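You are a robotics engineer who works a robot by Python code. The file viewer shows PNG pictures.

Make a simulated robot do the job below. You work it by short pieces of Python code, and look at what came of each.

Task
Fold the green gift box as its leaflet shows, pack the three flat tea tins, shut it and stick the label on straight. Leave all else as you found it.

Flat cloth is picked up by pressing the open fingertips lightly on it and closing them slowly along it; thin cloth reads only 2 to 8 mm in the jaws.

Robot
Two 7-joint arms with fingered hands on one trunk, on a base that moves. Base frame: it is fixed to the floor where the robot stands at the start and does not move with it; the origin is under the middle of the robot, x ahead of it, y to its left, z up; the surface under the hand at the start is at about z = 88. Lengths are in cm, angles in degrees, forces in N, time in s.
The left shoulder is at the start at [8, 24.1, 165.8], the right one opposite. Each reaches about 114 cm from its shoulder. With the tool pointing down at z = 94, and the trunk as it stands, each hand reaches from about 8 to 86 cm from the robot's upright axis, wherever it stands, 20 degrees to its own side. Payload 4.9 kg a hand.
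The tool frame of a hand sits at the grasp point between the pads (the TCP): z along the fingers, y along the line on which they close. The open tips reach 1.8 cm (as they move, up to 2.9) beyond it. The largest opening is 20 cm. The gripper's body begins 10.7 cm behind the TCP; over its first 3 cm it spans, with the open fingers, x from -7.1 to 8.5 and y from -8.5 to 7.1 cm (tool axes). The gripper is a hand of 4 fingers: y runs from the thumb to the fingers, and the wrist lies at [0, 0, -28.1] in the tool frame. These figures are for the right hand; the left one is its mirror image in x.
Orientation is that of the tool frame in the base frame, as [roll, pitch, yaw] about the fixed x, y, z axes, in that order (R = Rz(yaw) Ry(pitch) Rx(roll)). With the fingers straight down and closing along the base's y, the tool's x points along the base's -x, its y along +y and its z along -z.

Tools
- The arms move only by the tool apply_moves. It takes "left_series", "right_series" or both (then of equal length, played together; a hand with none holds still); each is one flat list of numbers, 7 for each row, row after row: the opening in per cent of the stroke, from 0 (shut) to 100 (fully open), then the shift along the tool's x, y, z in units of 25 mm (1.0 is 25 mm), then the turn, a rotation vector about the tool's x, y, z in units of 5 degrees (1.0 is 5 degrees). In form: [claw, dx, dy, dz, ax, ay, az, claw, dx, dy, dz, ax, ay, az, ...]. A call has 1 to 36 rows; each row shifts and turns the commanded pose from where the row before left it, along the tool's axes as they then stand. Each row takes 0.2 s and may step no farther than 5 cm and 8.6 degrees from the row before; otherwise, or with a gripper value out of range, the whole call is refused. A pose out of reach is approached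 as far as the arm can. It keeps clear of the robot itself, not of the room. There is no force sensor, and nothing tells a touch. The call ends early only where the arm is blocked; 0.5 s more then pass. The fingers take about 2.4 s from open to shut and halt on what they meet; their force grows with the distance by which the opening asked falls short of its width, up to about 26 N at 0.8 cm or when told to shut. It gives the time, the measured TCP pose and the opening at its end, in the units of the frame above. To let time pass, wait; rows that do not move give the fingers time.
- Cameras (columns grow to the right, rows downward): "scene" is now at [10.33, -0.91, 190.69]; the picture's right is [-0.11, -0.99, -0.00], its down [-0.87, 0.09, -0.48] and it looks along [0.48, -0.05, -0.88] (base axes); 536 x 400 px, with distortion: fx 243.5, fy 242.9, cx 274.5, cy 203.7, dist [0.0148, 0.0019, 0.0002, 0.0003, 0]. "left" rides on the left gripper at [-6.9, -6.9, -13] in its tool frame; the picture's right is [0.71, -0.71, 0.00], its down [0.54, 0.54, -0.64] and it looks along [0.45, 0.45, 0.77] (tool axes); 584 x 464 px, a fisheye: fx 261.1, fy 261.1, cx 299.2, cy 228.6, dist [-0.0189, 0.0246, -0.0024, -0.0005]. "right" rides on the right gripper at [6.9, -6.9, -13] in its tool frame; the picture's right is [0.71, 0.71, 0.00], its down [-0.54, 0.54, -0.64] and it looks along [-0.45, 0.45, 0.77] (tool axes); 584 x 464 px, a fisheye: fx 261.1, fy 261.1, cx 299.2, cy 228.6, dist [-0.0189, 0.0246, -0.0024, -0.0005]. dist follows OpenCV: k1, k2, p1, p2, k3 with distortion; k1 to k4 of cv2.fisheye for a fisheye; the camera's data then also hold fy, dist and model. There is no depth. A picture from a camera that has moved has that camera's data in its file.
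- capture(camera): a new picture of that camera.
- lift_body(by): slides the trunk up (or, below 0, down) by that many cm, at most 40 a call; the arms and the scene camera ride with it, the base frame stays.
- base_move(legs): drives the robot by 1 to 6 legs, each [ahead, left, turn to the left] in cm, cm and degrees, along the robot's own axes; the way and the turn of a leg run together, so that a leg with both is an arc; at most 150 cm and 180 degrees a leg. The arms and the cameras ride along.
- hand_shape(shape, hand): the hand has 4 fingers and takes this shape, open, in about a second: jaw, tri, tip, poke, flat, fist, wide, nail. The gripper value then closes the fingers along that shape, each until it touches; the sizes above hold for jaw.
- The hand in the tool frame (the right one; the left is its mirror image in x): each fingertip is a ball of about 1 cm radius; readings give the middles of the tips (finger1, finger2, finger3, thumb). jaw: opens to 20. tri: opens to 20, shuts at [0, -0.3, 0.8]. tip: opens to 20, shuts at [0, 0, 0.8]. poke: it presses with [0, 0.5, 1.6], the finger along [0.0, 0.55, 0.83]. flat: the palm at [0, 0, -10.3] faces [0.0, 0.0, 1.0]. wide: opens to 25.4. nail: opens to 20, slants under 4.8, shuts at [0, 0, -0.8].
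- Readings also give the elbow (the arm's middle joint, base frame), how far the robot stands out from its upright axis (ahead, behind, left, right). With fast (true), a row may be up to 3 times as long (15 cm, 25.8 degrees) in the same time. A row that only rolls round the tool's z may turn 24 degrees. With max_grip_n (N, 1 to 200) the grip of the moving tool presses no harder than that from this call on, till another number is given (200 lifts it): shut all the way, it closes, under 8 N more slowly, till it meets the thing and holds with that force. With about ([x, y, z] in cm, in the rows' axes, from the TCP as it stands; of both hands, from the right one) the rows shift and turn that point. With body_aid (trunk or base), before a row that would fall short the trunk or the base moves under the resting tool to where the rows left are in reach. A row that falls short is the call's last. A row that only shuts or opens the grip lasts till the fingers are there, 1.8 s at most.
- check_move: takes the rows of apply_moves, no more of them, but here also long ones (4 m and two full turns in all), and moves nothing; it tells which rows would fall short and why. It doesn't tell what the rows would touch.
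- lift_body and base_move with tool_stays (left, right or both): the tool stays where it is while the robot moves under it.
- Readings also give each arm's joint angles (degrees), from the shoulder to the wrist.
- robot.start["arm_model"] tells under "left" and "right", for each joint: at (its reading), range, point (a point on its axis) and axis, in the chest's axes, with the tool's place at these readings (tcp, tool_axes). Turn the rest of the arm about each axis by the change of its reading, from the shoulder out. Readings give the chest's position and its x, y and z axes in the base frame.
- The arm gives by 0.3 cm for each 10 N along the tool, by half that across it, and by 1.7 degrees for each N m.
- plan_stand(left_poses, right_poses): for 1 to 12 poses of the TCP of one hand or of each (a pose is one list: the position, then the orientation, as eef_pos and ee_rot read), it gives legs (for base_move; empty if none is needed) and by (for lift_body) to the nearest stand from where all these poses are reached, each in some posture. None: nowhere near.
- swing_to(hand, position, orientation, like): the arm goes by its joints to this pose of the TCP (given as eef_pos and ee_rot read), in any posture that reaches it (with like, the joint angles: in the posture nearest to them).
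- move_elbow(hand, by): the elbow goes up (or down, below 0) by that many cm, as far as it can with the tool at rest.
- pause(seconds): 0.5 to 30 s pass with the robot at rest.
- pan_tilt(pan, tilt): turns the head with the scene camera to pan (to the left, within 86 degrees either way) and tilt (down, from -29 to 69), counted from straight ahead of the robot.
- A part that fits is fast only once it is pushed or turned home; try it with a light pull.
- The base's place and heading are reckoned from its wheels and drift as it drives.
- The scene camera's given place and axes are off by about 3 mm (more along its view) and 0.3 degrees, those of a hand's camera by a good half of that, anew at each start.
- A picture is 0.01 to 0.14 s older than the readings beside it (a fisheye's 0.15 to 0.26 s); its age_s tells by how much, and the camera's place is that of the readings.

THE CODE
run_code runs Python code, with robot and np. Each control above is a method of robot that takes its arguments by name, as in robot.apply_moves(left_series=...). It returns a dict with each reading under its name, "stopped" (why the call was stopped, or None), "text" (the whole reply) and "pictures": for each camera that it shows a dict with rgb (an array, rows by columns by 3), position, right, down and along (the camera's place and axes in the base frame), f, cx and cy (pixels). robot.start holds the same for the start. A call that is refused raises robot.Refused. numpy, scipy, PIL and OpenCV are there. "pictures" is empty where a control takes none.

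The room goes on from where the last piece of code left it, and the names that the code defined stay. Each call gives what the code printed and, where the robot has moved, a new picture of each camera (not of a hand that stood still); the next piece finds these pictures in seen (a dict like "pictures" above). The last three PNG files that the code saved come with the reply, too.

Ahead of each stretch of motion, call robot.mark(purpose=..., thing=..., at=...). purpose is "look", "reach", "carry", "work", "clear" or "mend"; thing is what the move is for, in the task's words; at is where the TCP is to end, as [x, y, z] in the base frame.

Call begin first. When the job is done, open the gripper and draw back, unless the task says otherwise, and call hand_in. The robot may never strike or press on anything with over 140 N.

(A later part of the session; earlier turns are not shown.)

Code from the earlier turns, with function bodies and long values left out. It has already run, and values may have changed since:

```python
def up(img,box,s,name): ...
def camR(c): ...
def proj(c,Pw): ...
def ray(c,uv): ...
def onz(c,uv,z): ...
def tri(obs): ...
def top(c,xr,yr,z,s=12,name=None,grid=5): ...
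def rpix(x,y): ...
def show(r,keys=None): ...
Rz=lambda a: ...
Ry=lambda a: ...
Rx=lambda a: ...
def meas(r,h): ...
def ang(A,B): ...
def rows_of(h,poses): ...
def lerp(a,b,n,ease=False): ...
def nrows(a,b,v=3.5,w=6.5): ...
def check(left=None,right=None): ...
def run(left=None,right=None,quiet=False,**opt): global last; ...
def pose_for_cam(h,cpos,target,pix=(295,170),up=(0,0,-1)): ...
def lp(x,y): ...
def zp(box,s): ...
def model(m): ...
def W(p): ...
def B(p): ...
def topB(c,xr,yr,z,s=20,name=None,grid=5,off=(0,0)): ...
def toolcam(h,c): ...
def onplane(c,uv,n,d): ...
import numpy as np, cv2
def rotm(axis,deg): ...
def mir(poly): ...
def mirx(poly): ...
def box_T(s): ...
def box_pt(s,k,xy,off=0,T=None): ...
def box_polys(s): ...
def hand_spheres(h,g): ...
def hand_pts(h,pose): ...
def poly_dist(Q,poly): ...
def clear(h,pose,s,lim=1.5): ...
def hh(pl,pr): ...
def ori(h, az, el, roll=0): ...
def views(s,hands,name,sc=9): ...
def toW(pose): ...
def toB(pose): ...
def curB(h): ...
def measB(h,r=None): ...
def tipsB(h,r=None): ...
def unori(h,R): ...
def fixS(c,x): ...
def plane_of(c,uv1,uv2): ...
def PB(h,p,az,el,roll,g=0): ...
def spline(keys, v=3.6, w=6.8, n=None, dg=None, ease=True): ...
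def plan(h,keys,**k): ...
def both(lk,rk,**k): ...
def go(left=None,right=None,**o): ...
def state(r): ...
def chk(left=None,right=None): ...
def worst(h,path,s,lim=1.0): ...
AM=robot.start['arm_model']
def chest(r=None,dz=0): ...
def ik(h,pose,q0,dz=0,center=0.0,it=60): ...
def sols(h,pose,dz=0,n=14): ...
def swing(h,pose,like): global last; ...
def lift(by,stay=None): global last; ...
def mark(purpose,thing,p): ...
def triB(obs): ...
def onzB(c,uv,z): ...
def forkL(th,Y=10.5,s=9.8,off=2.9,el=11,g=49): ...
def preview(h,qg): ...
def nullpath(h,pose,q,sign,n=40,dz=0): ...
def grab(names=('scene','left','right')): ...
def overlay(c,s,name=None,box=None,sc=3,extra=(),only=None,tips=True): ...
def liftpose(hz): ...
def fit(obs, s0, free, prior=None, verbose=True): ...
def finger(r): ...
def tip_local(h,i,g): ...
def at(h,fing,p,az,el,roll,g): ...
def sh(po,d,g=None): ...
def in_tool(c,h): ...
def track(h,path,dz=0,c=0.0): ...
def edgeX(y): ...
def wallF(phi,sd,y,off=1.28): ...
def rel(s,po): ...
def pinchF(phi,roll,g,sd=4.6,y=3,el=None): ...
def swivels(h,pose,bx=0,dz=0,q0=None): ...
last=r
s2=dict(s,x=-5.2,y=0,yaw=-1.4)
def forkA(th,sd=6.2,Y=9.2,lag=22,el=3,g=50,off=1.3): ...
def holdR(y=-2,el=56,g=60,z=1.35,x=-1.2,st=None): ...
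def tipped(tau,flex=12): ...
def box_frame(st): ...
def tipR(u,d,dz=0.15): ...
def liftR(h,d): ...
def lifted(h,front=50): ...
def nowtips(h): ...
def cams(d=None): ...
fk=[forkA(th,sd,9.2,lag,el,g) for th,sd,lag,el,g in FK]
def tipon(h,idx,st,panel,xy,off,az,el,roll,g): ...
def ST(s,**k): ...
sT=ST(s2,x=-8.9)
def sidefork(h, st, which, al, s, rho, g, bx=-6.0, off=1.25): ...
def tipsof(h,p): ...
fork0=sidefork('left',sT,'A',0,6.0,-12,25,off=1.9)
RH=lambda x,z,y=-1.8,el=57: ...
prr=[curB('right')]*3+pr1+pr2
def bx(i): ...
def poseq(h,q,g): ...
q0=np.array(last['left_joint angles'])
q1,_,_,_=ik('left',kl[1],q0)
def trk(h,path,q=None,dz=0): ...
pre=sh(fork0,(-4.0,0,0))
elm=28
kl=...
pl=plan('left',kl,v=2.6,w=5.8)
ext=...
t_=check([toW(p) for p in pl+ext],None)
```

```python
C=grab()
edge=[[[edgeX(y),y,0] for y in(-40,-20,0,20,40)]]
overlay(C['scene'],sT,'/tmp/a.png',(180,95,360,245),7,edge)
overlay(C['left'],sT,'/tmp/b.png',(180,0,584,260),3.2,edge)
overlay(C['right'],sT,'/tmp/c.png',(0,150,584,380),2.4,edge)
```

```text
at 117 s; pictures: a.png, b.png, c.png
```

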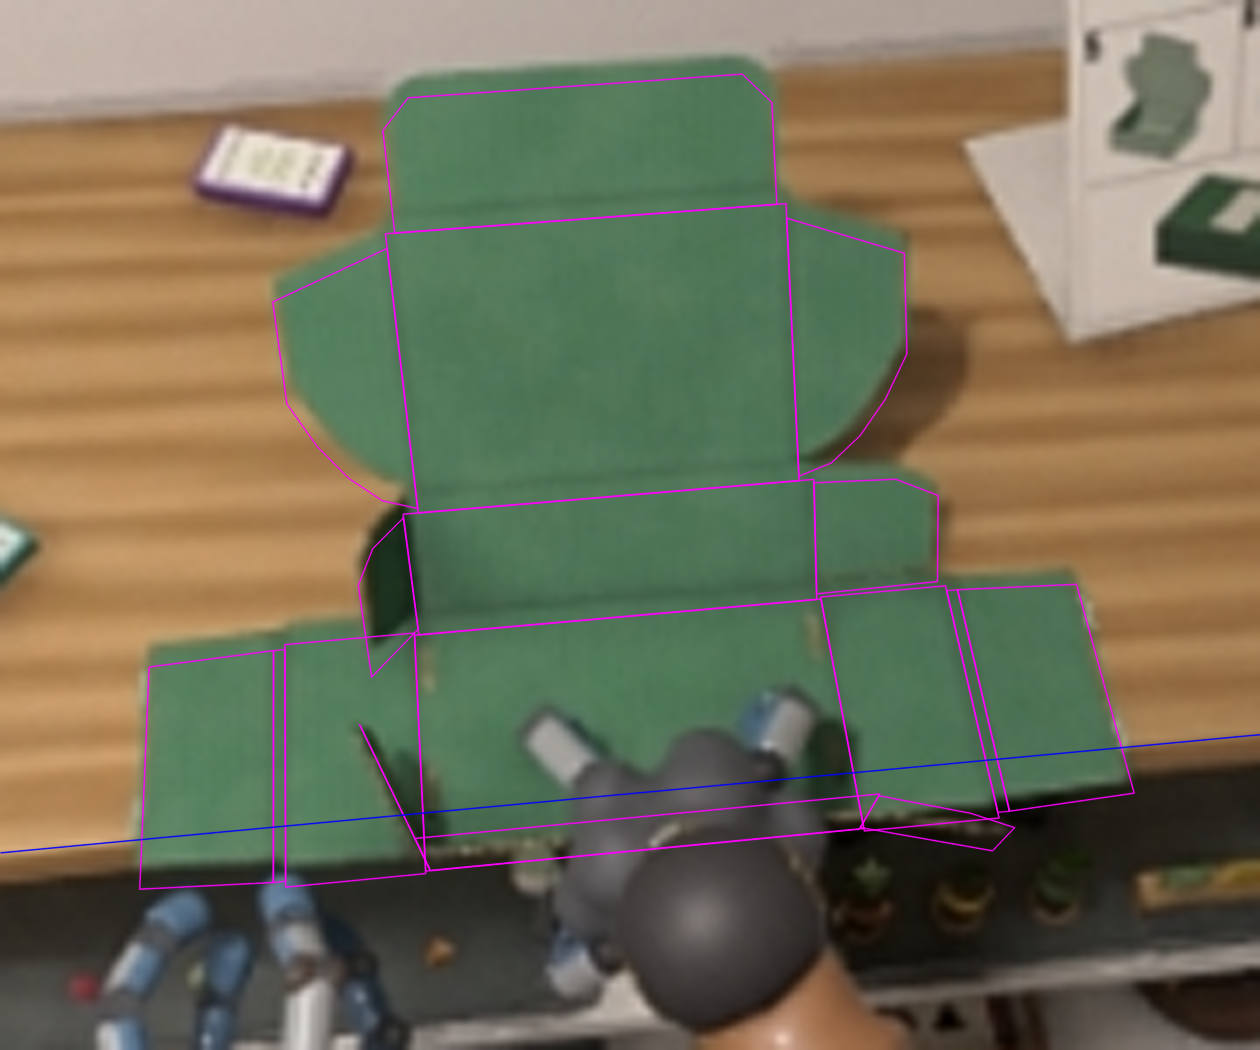

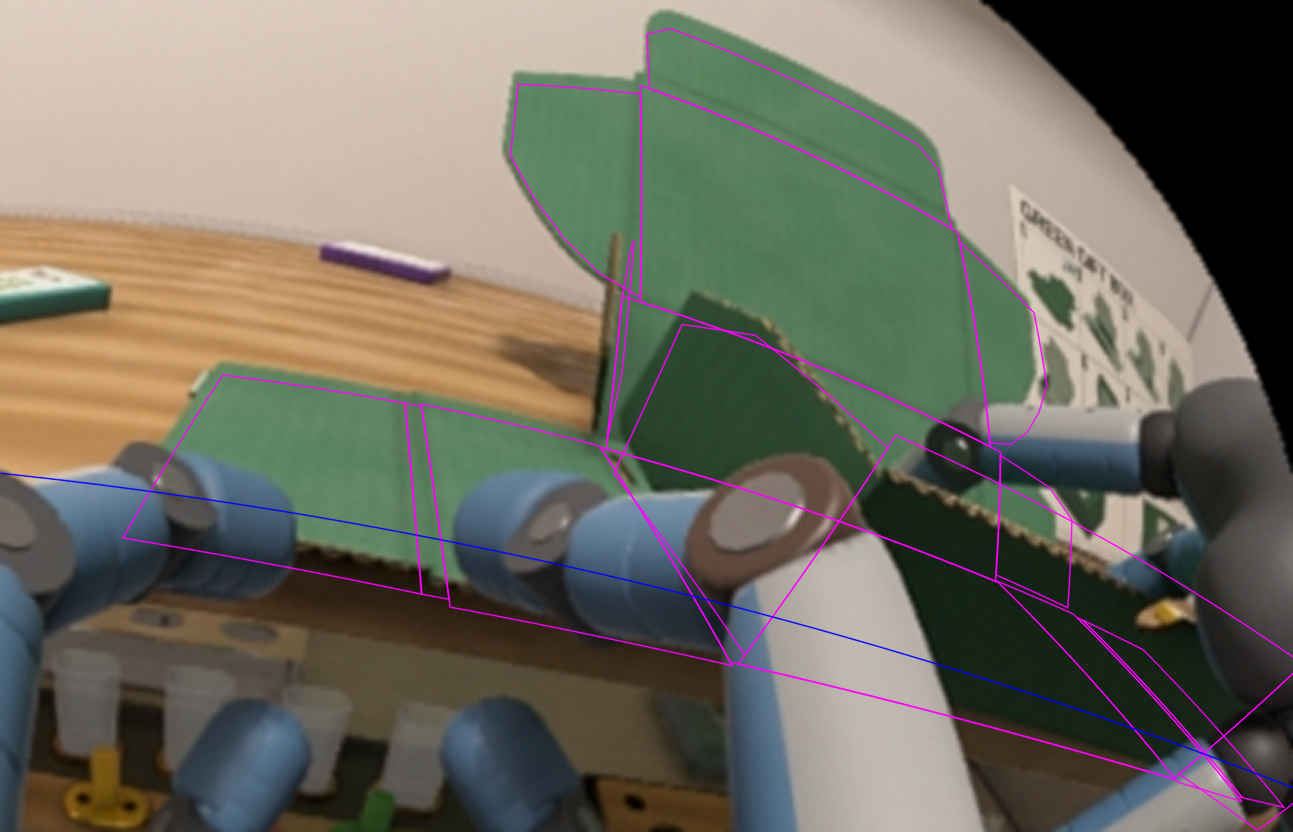

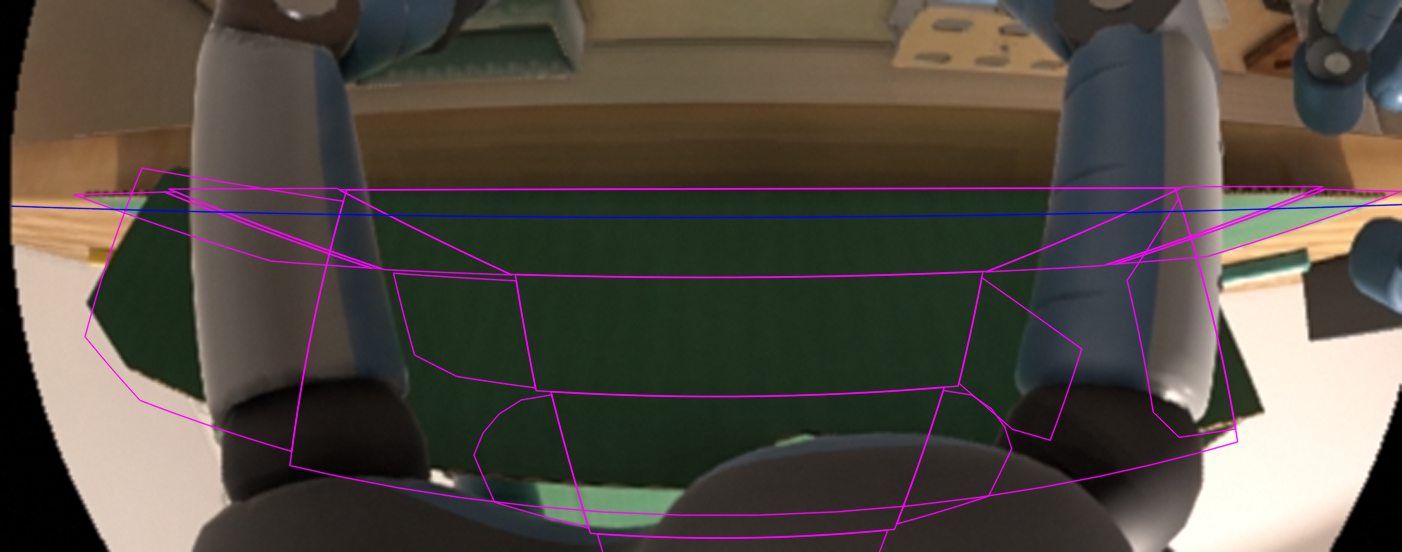

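```python
zs=zp((180,95),7); zl=zp((180,0),3.2); S=C['scene']; Lc=C['left']
ob=[(S,zs(149,645),'inL',(7.03,27.05)),(S,zs(139,866),'inL',(-7.03,27.05)),(S,zs(1075,570),'inR',(7.03,-27.05)),(S,zs(1127,778),'inR',(-7.03,-27.05)),
(S,zs(429,645),'base',(5.65,11.35)),(S,zs(431,690),'base',(2.45,11.35)),(S,zs(810,613),'base',(5.65,-11.35)),(S,zs(818,655),'base',(2.45,-11.35)),
(S,zs(908,232),'dustR',(26.8,-17.2)),(S,zs(274,282),'dustL',(26.8,17.2)),(S,zs(797,460),'back',(14.9,-10.8)),
(Lc,zl(219,363),'inL',(7.03,27.05)),(Lc,zl(515,72),'dustL',(26.8,17.2)),(Lc,zl(636,74),'lid',(29.85,10.8)),(Lc,zl(617,233),'earBL',(13.2,18.9)),(Lc,zl(692,291),'earFL',(-13.2,18.9)),(Lc,zl(620,415),'earFL',(-7.95,18.9)),(Lc,zl(880,474),'front',(-15,11.65)),(Lc,zl(438,580),'sideL',(-7.75,19.35))]
s4=fit(ob,sT,['x','y','yaw','back','lid','front','earFL','earBL'])
for y in(17.8,22.5,-17.8,-22.5): print(y,box_pt(s4,'base',(-7.75 if abs(y)<19 else -7.3,y)).round(2),edgeX(y))
# counter edge from left camera
up(Lc['rgb'],(0,60,300,220),4.4,'/tmp/a.png')
overlay(Lc,s4,'/tmp/b.png',(0,60,420,260),3.2,edge+[[[edgeX(y),y,-3] for y in(-40,-20,0,20,40)]])
```

```text
{'x': -7.7, 'y': -0.3, 'yaw': -1.5, 'z': 0.1, 'front': 61.5, 'earFL': 68.2, 'earFR': -16.0, 'back': 53.2, 'lid': -2.4, 'earBL': 71.5, 'earBR': -2.0}
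[[-0.3, 0.3], [-0.4, 0.1], [-0.9, -0.2], [-0.3, -0.4], [-1.1, -0.2], [-1.1, 0.1], [0.0, -0.4], [0.1, 0.2], [-1.0, 0.9], [-0.8, 0.4], [-0.6, 0.4], [1.5, 0.7], [0.2, 0.9], [0.7, -0.1], [-0.0, 0.1], [0.9, -1.3], [-0.8, 0.1], [2.3, -0.6], [-0.4, -1.0]]
17.8 [-14.93  17.67   0.16] -12.4728
22.5 [-14.36  22.35   0.16] -12.36
-17.8 [-15.89 -17.92   0.16] -13.327200000000001
-22.5 [-15.56 -22.63   0.16] -13.440000000000001
at 117 s; pictures: a.png, b.png
```

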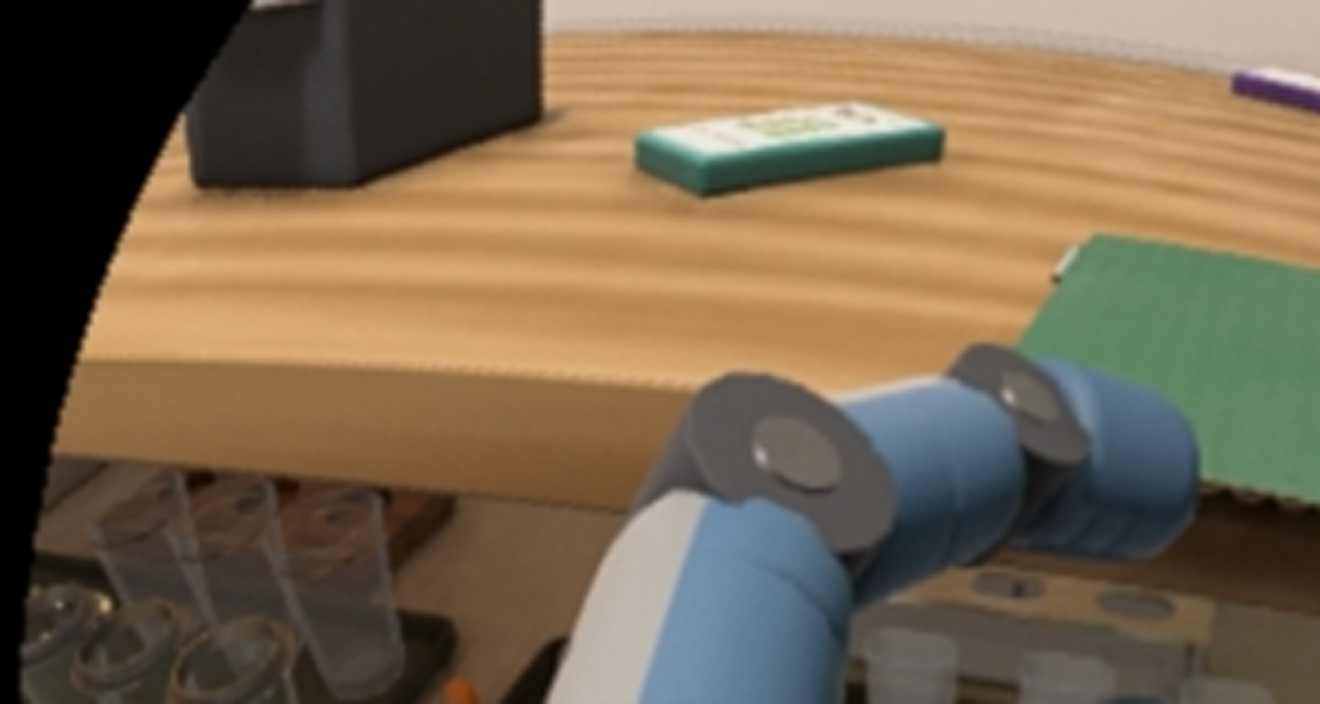

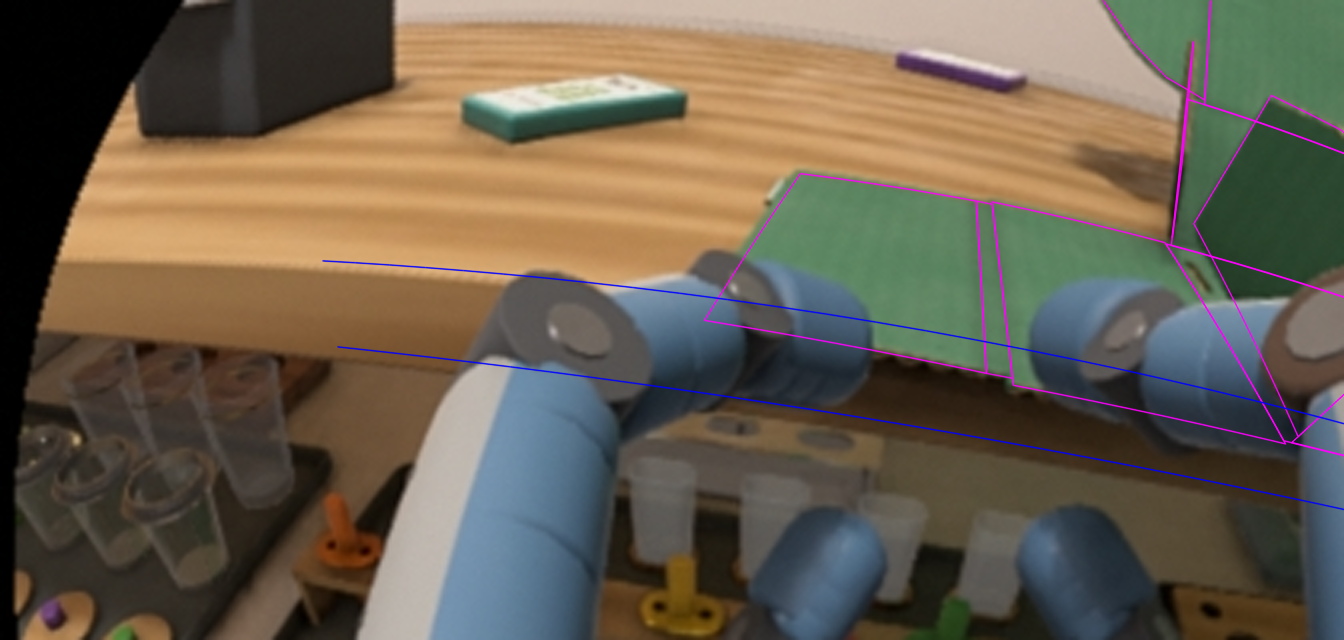

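```python
for f_ in(55,61.5,66,70,77,85): print(f_,clear('right',measB('right'),ST(s4,front=f_),3))
overlay(C['right'],s4,'/tmp/c.png',(0,150,584,400),2.4,only=['front','earFL','earFR'])
overlay(Lc,s4,'/tmp/b.png',(380,60,584,300),5,only=['front','earFL','earFR'])
views(s4,[('right',measB('right'))],'/tmp/v.png')
```

```text
55 {'base': (0.04, 41), 'front': (1.94, 64), 'table': (0.28, 41)}
61.5 {'base': (0.04, 41), 'front': (2.09, 29), 'table': (0.28, 41)}
66 {'base': (0.04, 41), 'front': (1.64, 29), 'table': (0.28, 41)}
70 {'base': (0.04, 41), 'front': (1.17, 16), 'table': (0.28, 41)}
77 {'base': (0.04, 41), 'front': (0.48, 30), 'table': (0.28, 41)}
85 {'base': (0.04, 41), 'front': (-0.23, 17), 'table': (0.28, 41)}
at 117 s; pictures: c.png, b.png, v.png
```

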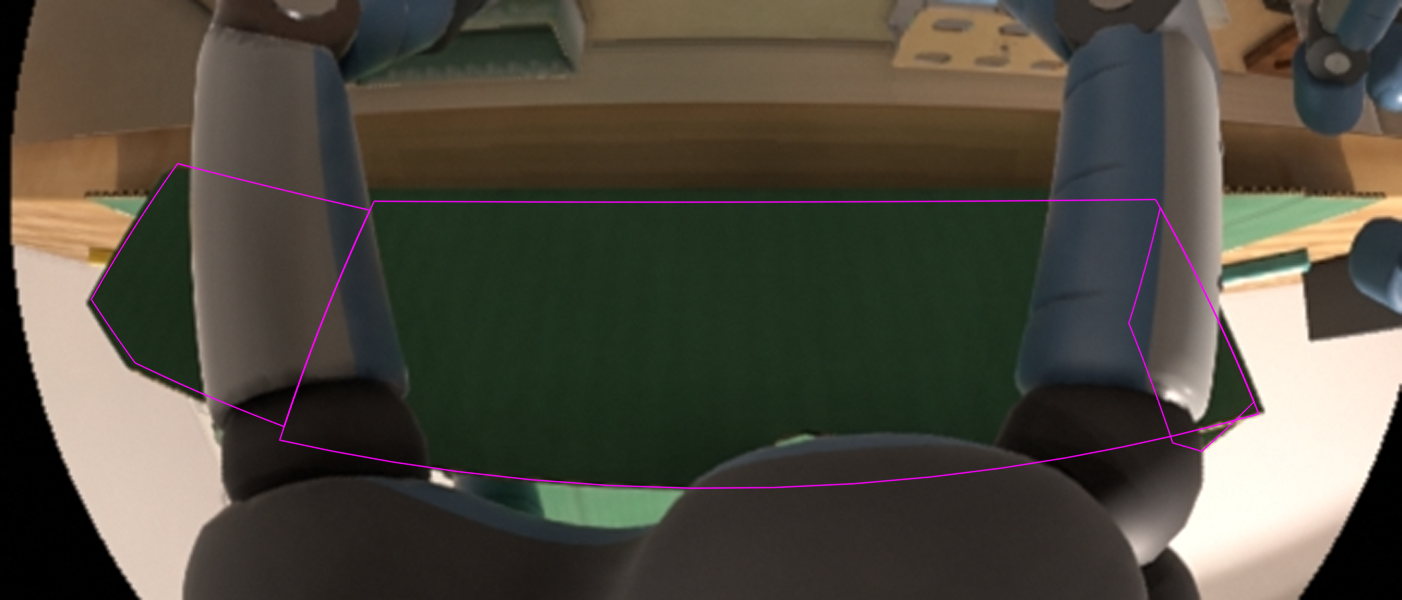

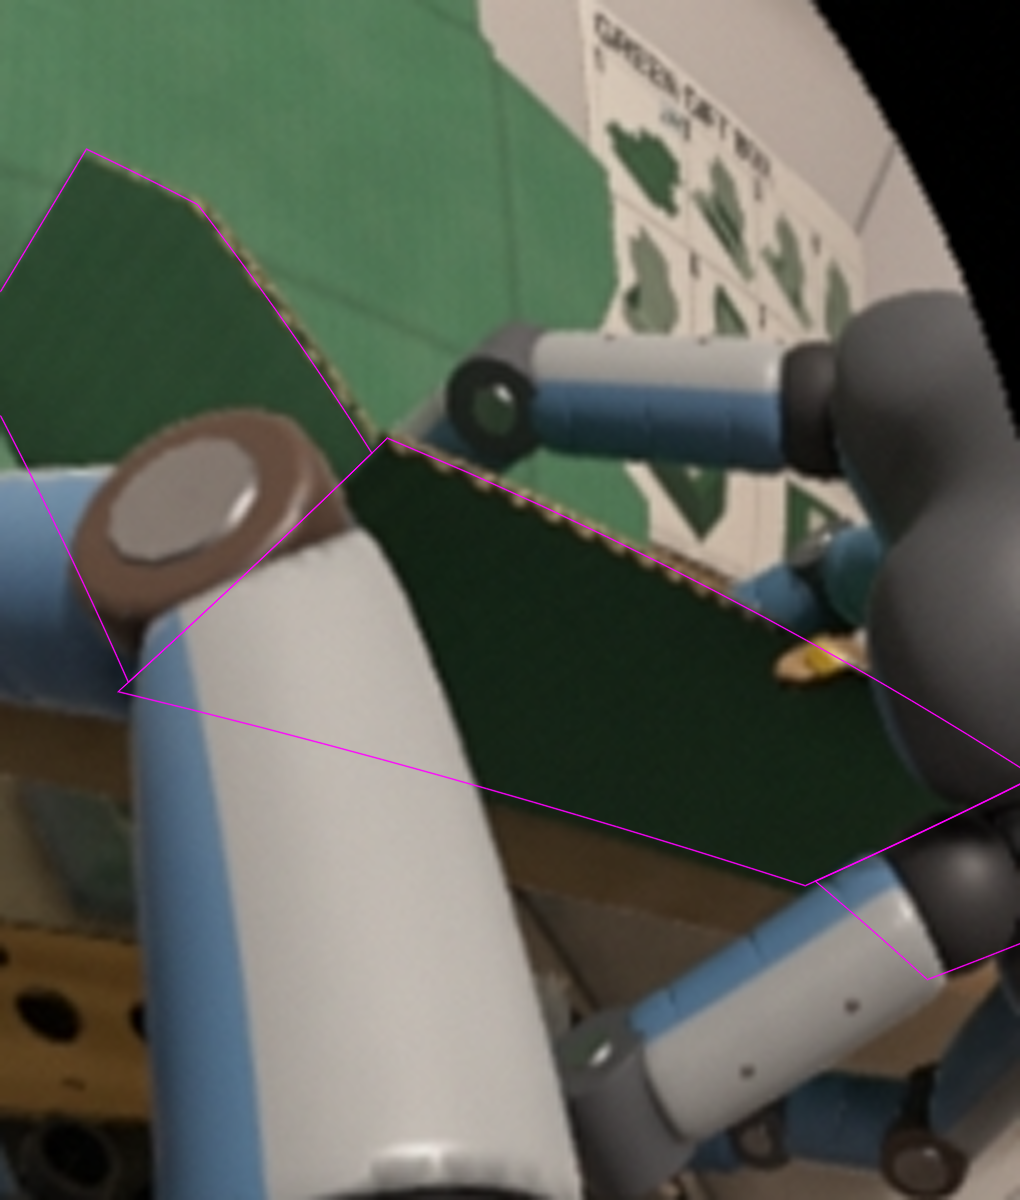

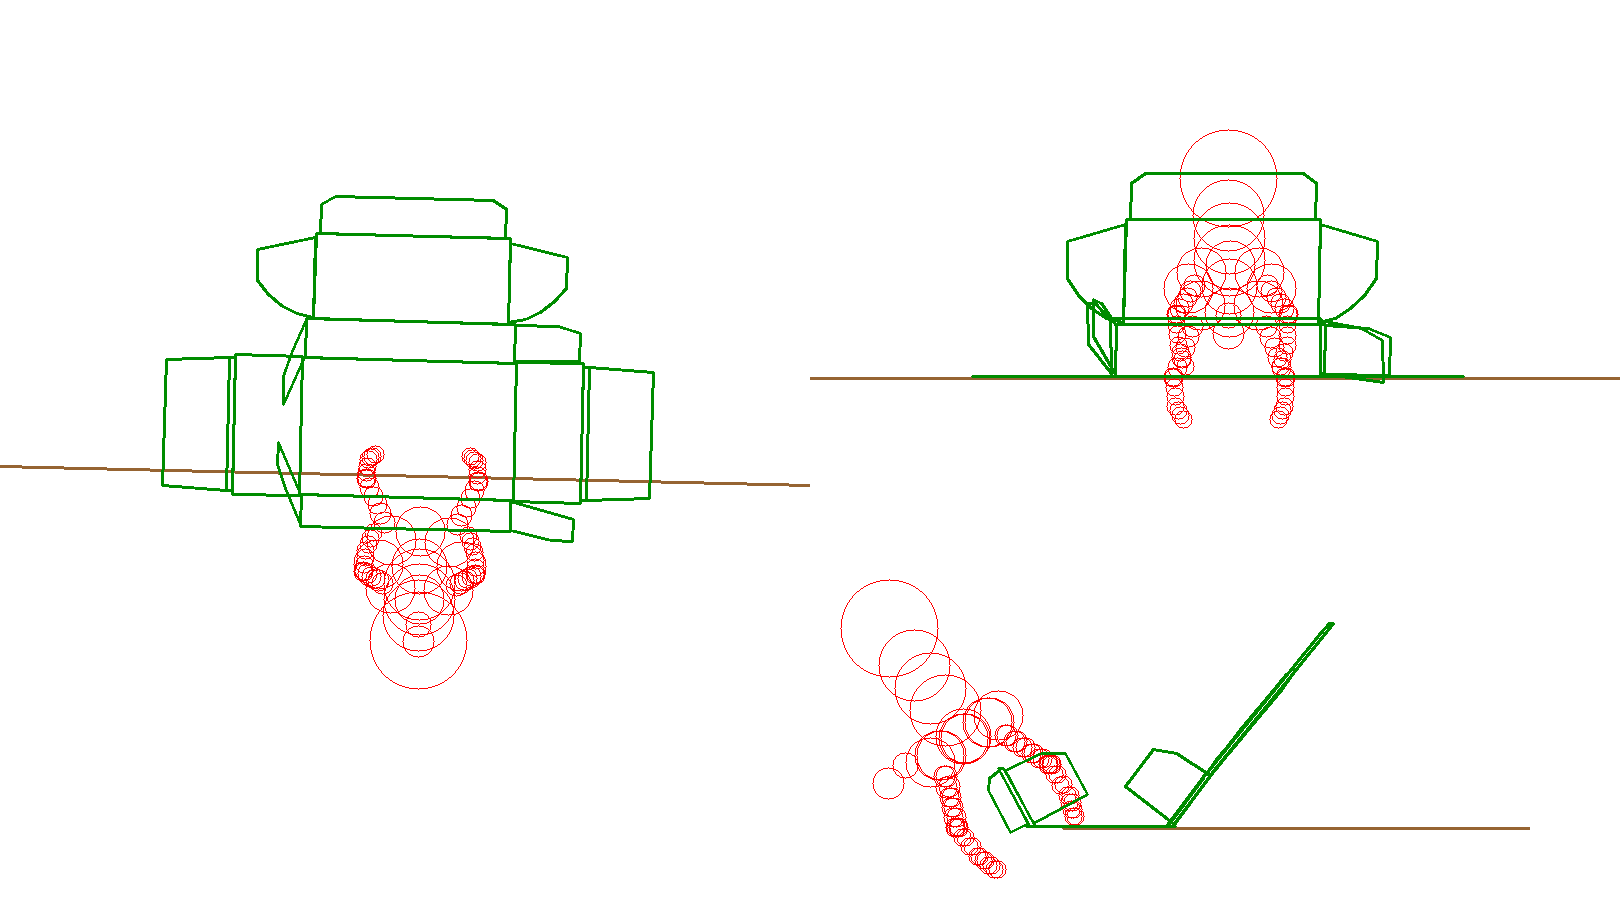

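```python
s2=dict(s4); pRh=measB('right')
P1=[(0,6.0,-12,-6.5,1.9),(6,6.0,-8,-6.5,1.25),(18,6.1,2,-6.45,1.25),(30,6.1,12,-6.0,1.25),(42,6.2,22,-5.5,1.25),(52,6.3,30,-5.3,1.25),(60,6.3,38,-5.3,1.25)]
ph1=[sidefork('left',s2,'A',al,s_,rho,25,bx_,off) for al,s_,rho,bx_,off in P1]
for (al,*_),p in zip(P1,ph1): print(al,p[0].round(1),clear('left',p,ST(s2,sideL=max(al-5,0)),1.0),hh(p,pRh))
def flap_angle(h,st,p,al):
    # angle of inner flap (relative to side wall) set by finger D, and D's distance from the rim
    sg=1 if h=='left' else -1; D=tipsof(h,p)[1]; Rb=rotm((0,0,1),st['yaw']); D=Rb.T@(D-[st['x'],st['y'],0])
    t=np.radians(al); rim=np.array([11.9+7.45*np.cos(t),0.15+7.45*np.sin(t)]); v=np.array([sg*D[1],D[2]])-rim; d=np.linalg.norm(v)
    return np.degrees(np.arctan2(v[1],v[0])+np.arcsin(1.25/d))-al,np.sqrt(d*d-1.56)
P2=[(42,5.3,58),(32,5.5,66),(25,5.6,76),(22,5.6,90),(22,5.6,104),(22,5.6,118)]
ph2=[sidefork('left',s2,'U',al,s_,rho,25,-5.3) for al,s_,rho in P2]
for (al,*_),p in zip(P2,ph2):
    f_,a_=flap_angle('left',s2,p,al+3); print(al,p[0].round(1),'flap',round(f_),'lever',round(a_,1),clear('left',p,ST(s2,sideL=al+3,rimL=max(f_,0)),1.0),hh(p,pRh))
Q,E,err,mg=trk('left',plan('left',ph1+ph2)); print(Q[-1].round(0),E[-1].round(0),err,mg)
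views(ST(s2,sideL=25,rimL=f_),[('left',ph2[-1]),('right',pRh)],'/tmp/v.png')
```

```text
0 [-14.4  20.7   0.2] {'sideL': (0.83, 13), 'inL': (0.82, 41), 'table': (0.19, 27)} 8.6
6 [-14.4  20.6   1.6] {'sideL': (-0.35, 13), 'rimL': (0.47, 13), 'inL': (0.43, 27), 'table': (0.19, 27)} 8.8
18 [-14.4  20.3   3.4] {'sideL': (-0.36, 13), 'rimL': (0.38, 13), 'inL': (0.59, 27), 'table': (0.43, 13)} 8.7
30 [-13.9  19.6   5.1] {'sideL': (-0.36, 13), 'rimL': (0.38, 13), 'inL': (0.76, 27)} 7.5
42 [-13.5  18.5   6.6] {'earFL': (-0.17, 51), 'sideL': (-0.37, 13), 'rimL': (0.29, 13), 'inL': (0.88, 13)} 6.0
52 [-13.3  17.5   7.7] {'earFL': (-0.64, 55), 'sideL': (-0.38, 13), 'rimL': (0.2, 13), 'inL': (0.78, 13)} 4.7
60 [-13.3  16.4   8.5] {'earFL': (-0.02, 55), 'sideL': (-0.38, 13), 'rimL': (0.2, 13), 'inL': (0.78, 13)} 3.4
42 [-13.3  18.2   5.4] flap -20 lever 4.6 {'front': (-0.59, 49), 'earFL': (-0.59, 49), 'sideL': (-0.12, 55), 'inL': (1.0, 41), 'table': (0.6, 12)} 4.1
32 [-13.2  19.    5.4] flap 6 lever 4.8 {'front': (0.52, 49), 'earFL': (0.52, 49), 'sideL': (-0.13, 55), 'inL': (0.18, 27), 'table': (0.72, 12)} 4.2
25 [-13.2  19.3   5.5] flap 28 lever 5.2 {'sideL': (-0.23, 51), 'rimL': (0.95, 55), 'inL': (0.18, 27)} 4.1
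22 [-13.2  18.9   5.9] flap 47 lever 5.7 {'sideL': (-0.75, 51), 'rimL': (0.95, 55), 'inL': (0.17, 27)} 3.8
22 [-13.3  18.2   6.4] flap 62 lever 6.2 {'earFL': (-0.04, 39), 'sideL': (-1.02, 51), 'rimL': (0.95, 55), 'inL': (0.17, 27)} 3.6
22 [-13.3  17.5   6.8] flap 75 lever 6.7 {'front': (0.91, 33), 'earFL': (-1.04, 40), 'sideL': (-1.03, 53), 'rimL': (0.9, 55), 'inL': (0.17, 27)} 3.3
[ 18. -37. -21. 112.  -7.  13.  12.] [-81.  21.  20.] 5.7438360125962174e-08 28.700000000000003
at 117 s; pictures: v.png
```

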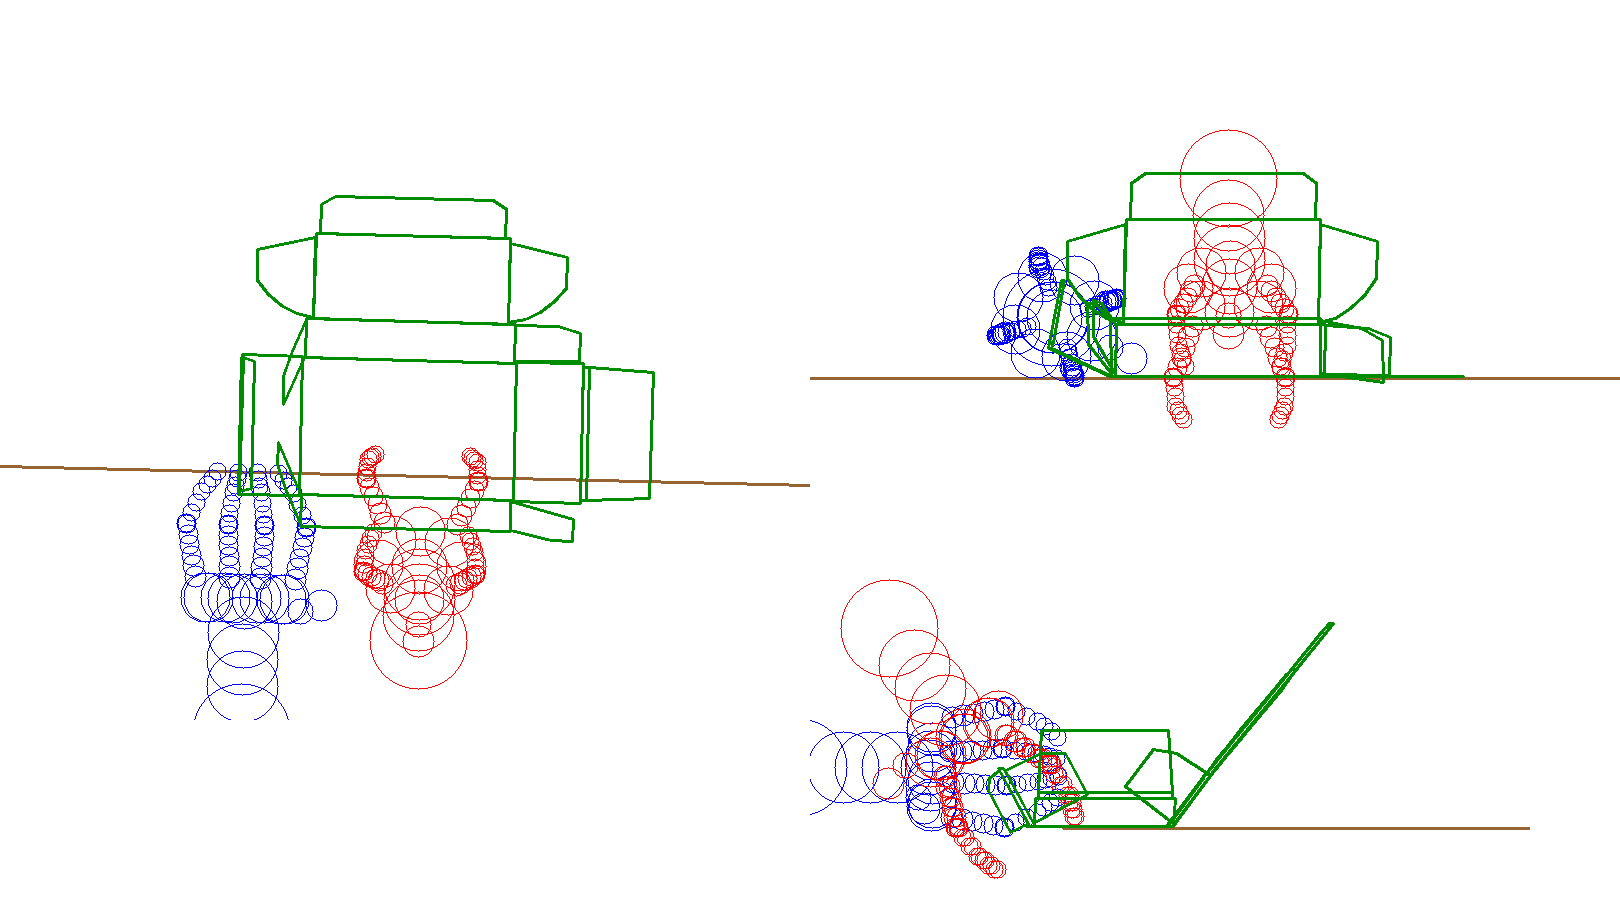

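```python
P1=[(0,6.0,-8,-6.5,1.75,21),(6,6.0,-2,-6.5,1.25,18),(18,6.1,11,-6.45,1.25,16),(30,6.1,23,-6.3,1.25,16),(42,6.2,34,-6.2,1.25,16),(52,6.3,43,-6.2,1.25,16)]
ph1=[sidefork('left',s2,'A',al,s_,rho,g_,bx_,off) for al,s_,rho,bx_,off,g_ in P1]
for (al,*_),p in zip(P1,ph1): print(al,p[0].round(1),clear('left',p,ST(s2,sideL=max(al-5,0)),1.0),hh(p,pRh))
P2=[(42,5.5,52,21),(29,5.6,59,25),(20,5.7,68,25),(16,5.7,81,25),(16,5.7,95,25),(17,5.7,110,25)]
ph2=[sidefork('left',s2,'U',al,s_,rho,g_,-6.1) for al,s_,rho,g_ in P2]
for (al,*_),p in zip(P2,ph2):
    f_,a_=flap_angle('left',s2,p,al); print(al,p[0].round(1),'flap',round(f_),'lever',round(a_,1),clear('left',p,ST(s2,sideL=al,rimL=max(f_,0)),1.0),hh(p,pRh))
Q,E,err,mg=trk('left',plan('left',ph1+ph2)); print(Q[-1].round(0),E[-1].round(0),err,mg)
chk(plan('left',ph1+ph2))
```

```text
0 [-14.4  20.2   0.3] {'sideL': (0.68, 13), 'inL': (0.89, 41), 'table': (0.2, 27)} 8.3
6 [-14.4  19.9   1.4] {'sideL': (-0.35, 13), 'rimL': (0.47, 13), 'inL': (-0.14, 27), 'table': (0.2, 27)} 8.0
18 [-14.4  19.4   3. ] {'sideL': (-0.36, 13), 'rimL': (0.38, 13), 'inL': (-0.23, 27), 'table': (0.43, 13)} 7.7
30 [-14.3  18.6   4.5] {'front': (0.41, 47), 'earFL': (0.57, 47), 'sideL': (-0.36, 13), 'rimL': (0.38, 13), 'inL': (-0.23, 27)} 6.8
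42 [-14.2  17.7   5.9] {'front': (-0.34, 49), 'earFL': (-0.45, 49), 'sideL': (-0.37, 13), 'rimL': (0.29, 13), 'inL': (-0.17, 27)} 5.5
52 [-14.2  16.7   6.9] {'front': (-0.58, 49), 'earFL': (-0.95, 51), 'sideL': (-0.38, 13), 'rimL': (0.2, 13), 'inL': (-0.12, 27)} 4.4
42 [-14.1  18.1   5.1] flap -18 lever 3.7 {'front': (-0.22, 49), 'earFL': (-0.22, 49), 'sideL': (0.16, 55), 'inL': (0.92, 41)} 5.0
29 [-14.   19.4   4.8] flap 8 lever 4.8 {'front': (1.0, 49), 'earFL': (1.0, 49), 'sideL': (0.16, 55), 'inL': (0.18, 27), 'table': (0.62, 13)} 5.4
20 [-14.   19.9   4.6] flap 30 lever 5.3 {'sideL': (0.1, 53), 'inL': (0.18, 27), 'table': (0.63, 13)} 5.3
16 [-14.   19.7   5. ] flap 49 lever 5.9 {'sideL': (-0.25, 53), 'inL': (0.17, 27)} 4.7
16 [-14.   19.1   5.6] flap 63 lever 6.4 {'sideL': (-0.51, 53), 'inL': (0.17, 27)} 4.6
17 [-14.1  18.3   6.2] flap 76 lever 7.0 {'earFL': (-0.11, 39), 'sideL': (-0.73, 53), 'rimL': (0.93, 55), 'inL': (0.17, 27)} 4.1
[ 15. -37. -19. 112.  -3.  14.  17.] [-81.  22.  20.] 7.641837487284421e-08 28.700000000000003
every row is in reach
left fingertips at the last pose, as now bent (base frame): [[54.0, 11.4, 95.5], [53.0, 16.0, 97.2], [52.7, 17.6, 92.6], [53.6, 13.1, 90.9]]
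at 117 s; pictures: scene
```

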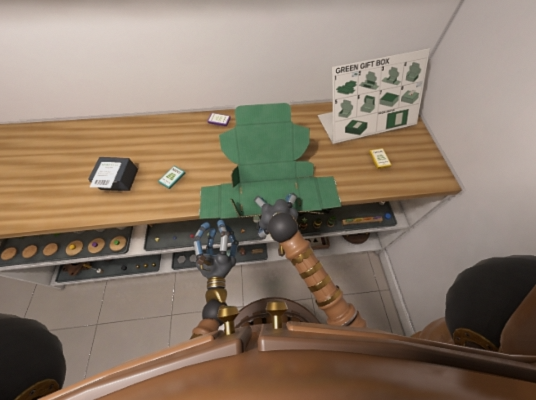

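```python
P1=[(0,6.0,-12,-6.5,1.8,25),(6,6.0,-8,-6.5,1.25,25),(18,6.1,2,-6.45,1.25,25),(30,6.2,11,-6.3,1.25,25),(44,6.3,22,-6.2,1.25,25)]
ph1=[sidefork('left',s2,'A',al,s_,rho,g_,bx_,off) for al,s_,rho,bx_,off,g_ in P1]
for (al,*_),p in zip(P1,ph1): print(al,p[0].round(1),clear('left',p,ST(s2,sideL=max(al-5,0)),1.0),hh(p,pRh))
pl=plan('left',[ph1[0]],n=4)+spline(ph1,v=1.2,w=5)
mark('work','green gift box: crease left side wall up',ph1[-1][0])
r=go(left=pl,right=plan('right',[sh(curB('right'),(0,0,-0.2))],n=3))
C=grab(); print(tipsB('left'))
sb=ST(s2,sideL=39)
overlay(C['scene'],sb,'/tmp/a.png',(180,115,360,265),7)
overlay(C['left'],sb,'/tmp/b.png',None,2)
```

```text
0 [-14.4  20.7   0.3] {'sideL': (0.73, 13), 'inL': (0.92, 41), 'table': (0.19, 27)} 8.5
6 [-14.4  20.6   1.6] {'sideL': (-0.35, 13), 'rimL': (0.47, 13), 'inL': (0.43, 27), 'table': (0.19, 27)} 8.8
18 [-14.4  20.3   3.4] {'sideL': (-0.36, 13), 'rimL': (0.38, 13), 'inL': (0.59, 27), 'table': (0.43, 13)} 8.7
30 [-14.2  19.7   5.1] {'sideL': (-0.37, 13), 'rimL': (0.29, 13), 'inL': (0.83, 27)} 7.6
44 [-14.2  18.5   6.8] {'earFL': (0.17, 53), 'sideL': (-0.38, 13), 'rimL': (0.2, 13), 'inL': (0.78, 13)} 5.8
t 120.1 stopped None chest z 145.79
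left [-14.26  18.8    6.62] [-1.6 -0.3 22.4] gap 5.03 err [-0.1   0.29 -0.23] 0.5 elbow [-80.  29.  19.] q [0.3, -35.9, -12.8, 113.0, 35.6, 16.7, 70.5]
right [-15.12  -1.88  -0.87] [ -1.9  55.1 179.9] gap 12.86 err [ 0.3  -0.19  1.01] 1.9 elbow [-67. -21.  14.] q [-19.3, -16.1, -11.4, 123.1, -20.3, -76.7, -15.8]
[[-13.39  20.13   9.84]
 [-13.34  21.99   5.24]
 [-13.37  17.34   3.38]
 [-13.61  15.54   7.92]]
at 120 s; pictures: scene, left, a.png, b.png
```

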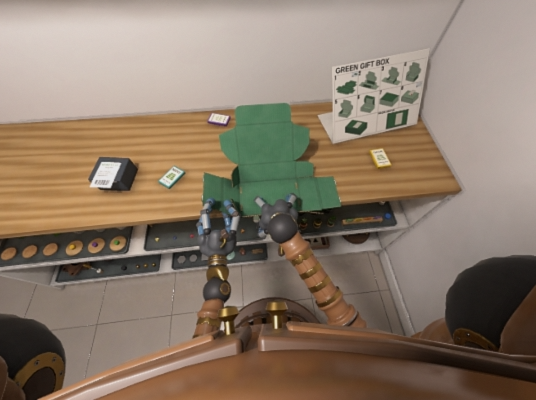

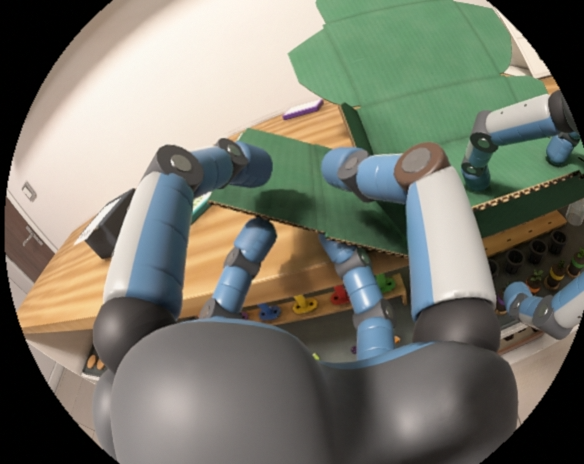

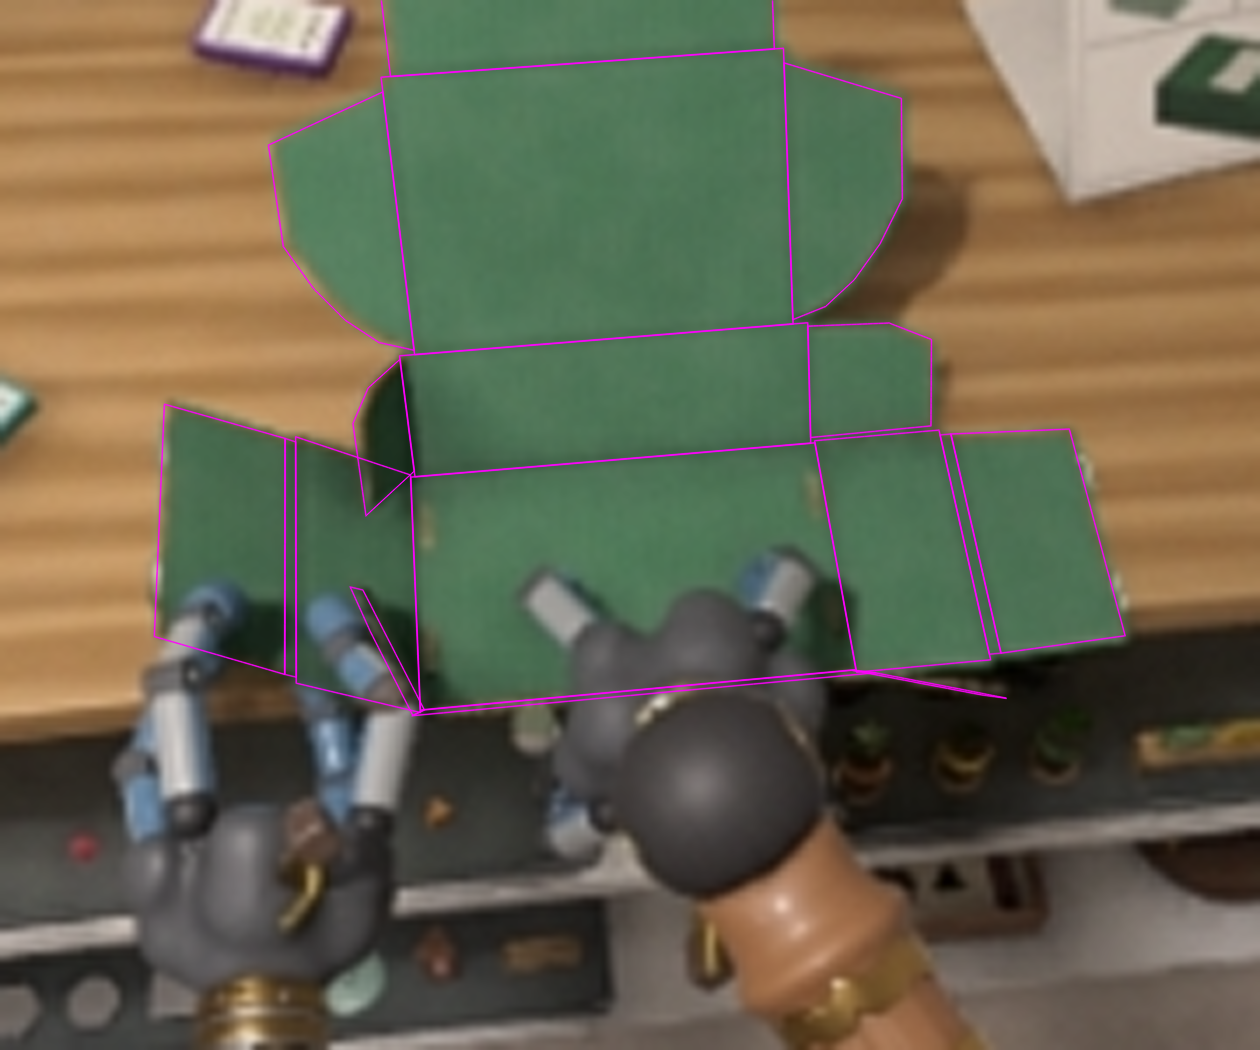

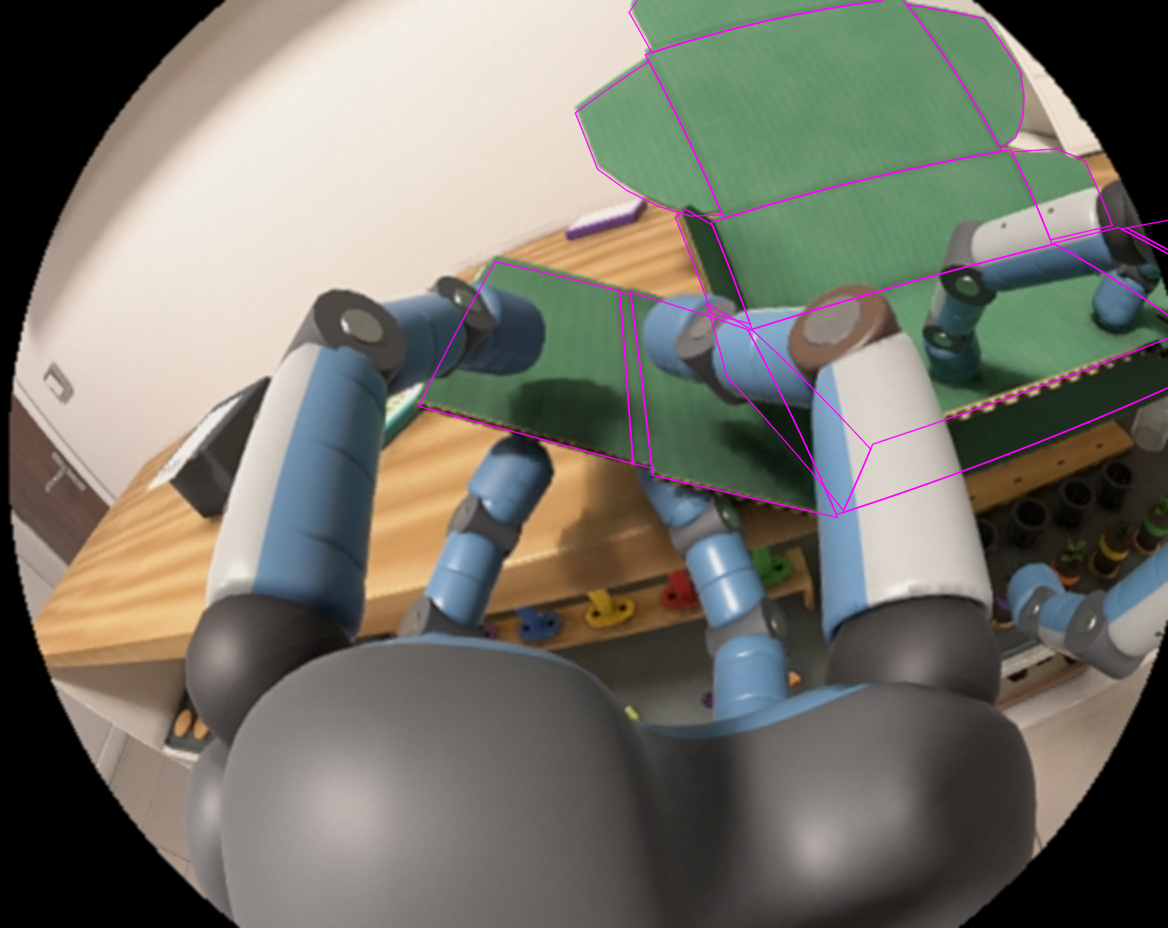

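```python
P2=[(45,5.0,38,25),(30,5.6,56,25),(22,5.7,69,25),(18,5.7,83,25),(17,5.7,96,25),(17,5.7,109,25)]
ph2=[sidefork('left',s2,'U',al,s_,rho,g_,-6.1) for al,s_,rho,g_ in P2]
ph2[0]=sidefork('left',s2,'A',34,7.0,37,25,-6.15,1.5)
for (al,*_),p in zip(P2,ph2):
    al=min(al,36); f_,a_=flap_angle('left',s2,p,al); print(al,p[0].round(1),'flap',round(f_),'lever',round(a_,1),clear('left',p,ST(s2,sideL=al,rimL=max(f_,0)),1.0))
pl=plan('left',ph2,v=1.5,w=6.5); print(len(pl))
mark('work','green gift box: crease left inner wall at its rim',ph2[-1][0])
r=go(left=pl)
C=grab(); print(tipsB('left'))
sb=ST(s2,sideL=14,rimL=40,inL=38)
overlay(C['scene'],sb,'/tmp/a.png',(180,115,360,265),7)
overlay(C['left'],sb,'/tmp/b.png',None,2)
```

```text
36 [-14.1  18.9   6.3] flap -5 lever 4.6 {'front': (-0.05, 47), 'earFL': (-0.23, 50), 'sideL': (0.67, 13), 'rimL': (0.74, 13), 'inL': (0.59, 27)}
30 [-14.   19.4   4.7] flap 3 lever 4.7 {'front': (0.85, 49), 'earFL': (0.85, 49), 'sideL': (0.16, 55), 'inL': (0.18, 27), 'table': (0.5, 13)}
22 [-14.   19.8   4.9] flap 29 lever 5.3 {'sideL': (0.12, 53), 'inL': (0.18, 27), 'table': (0.85, 13)}
18 [-14.   19.5   5.3] flap 49 lever 5.9 {'sideL': (-0.25, 53), 'inL': (0.17, 27)}
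17 [-14.   19.    5.7] flap 63 lever 6.4 {'sideL': (-0.51, 53), 'inL': (0.17, 27)}
17 [-14.1  18.4   6.2] flap 75 lever 6.9 {'earFL': (-0.03, 39), 'sideL': (-0.72, 53), 'rimL': (0.94, 55), 'inL': (0.17, 27)}
15
t 123.6 stopped None chest z 145.83
left [-14.52  18.22   6.08] [ -1.8  -0.  108.9] gap 5.0 err [-0.46 -0.14 -0.08] 0.3 elbow [-81.  27.  19.] q [5.7, -36.6, -15.0, 112.2, 22.4, 15.5, -4.4]
right [-15.11  -1.88  -0.86] [ -2.2  55.1 179.3] gap 12.85 err [ 0.31 -0.19  1.02] 2.0 elbow [-67. -21.  14.] q [-19.4, -15.9, -11.5, 122.9, -20.6, -76.9, -15.8]
[[-13.77  15.06   7.62]
 [-13.68  19.54   9.29]
 [-13.66  21.24   4.53]
 [-13.72  16.66   2.95]]
at 124 s; pictures: scene, left, a.png, b.png
```

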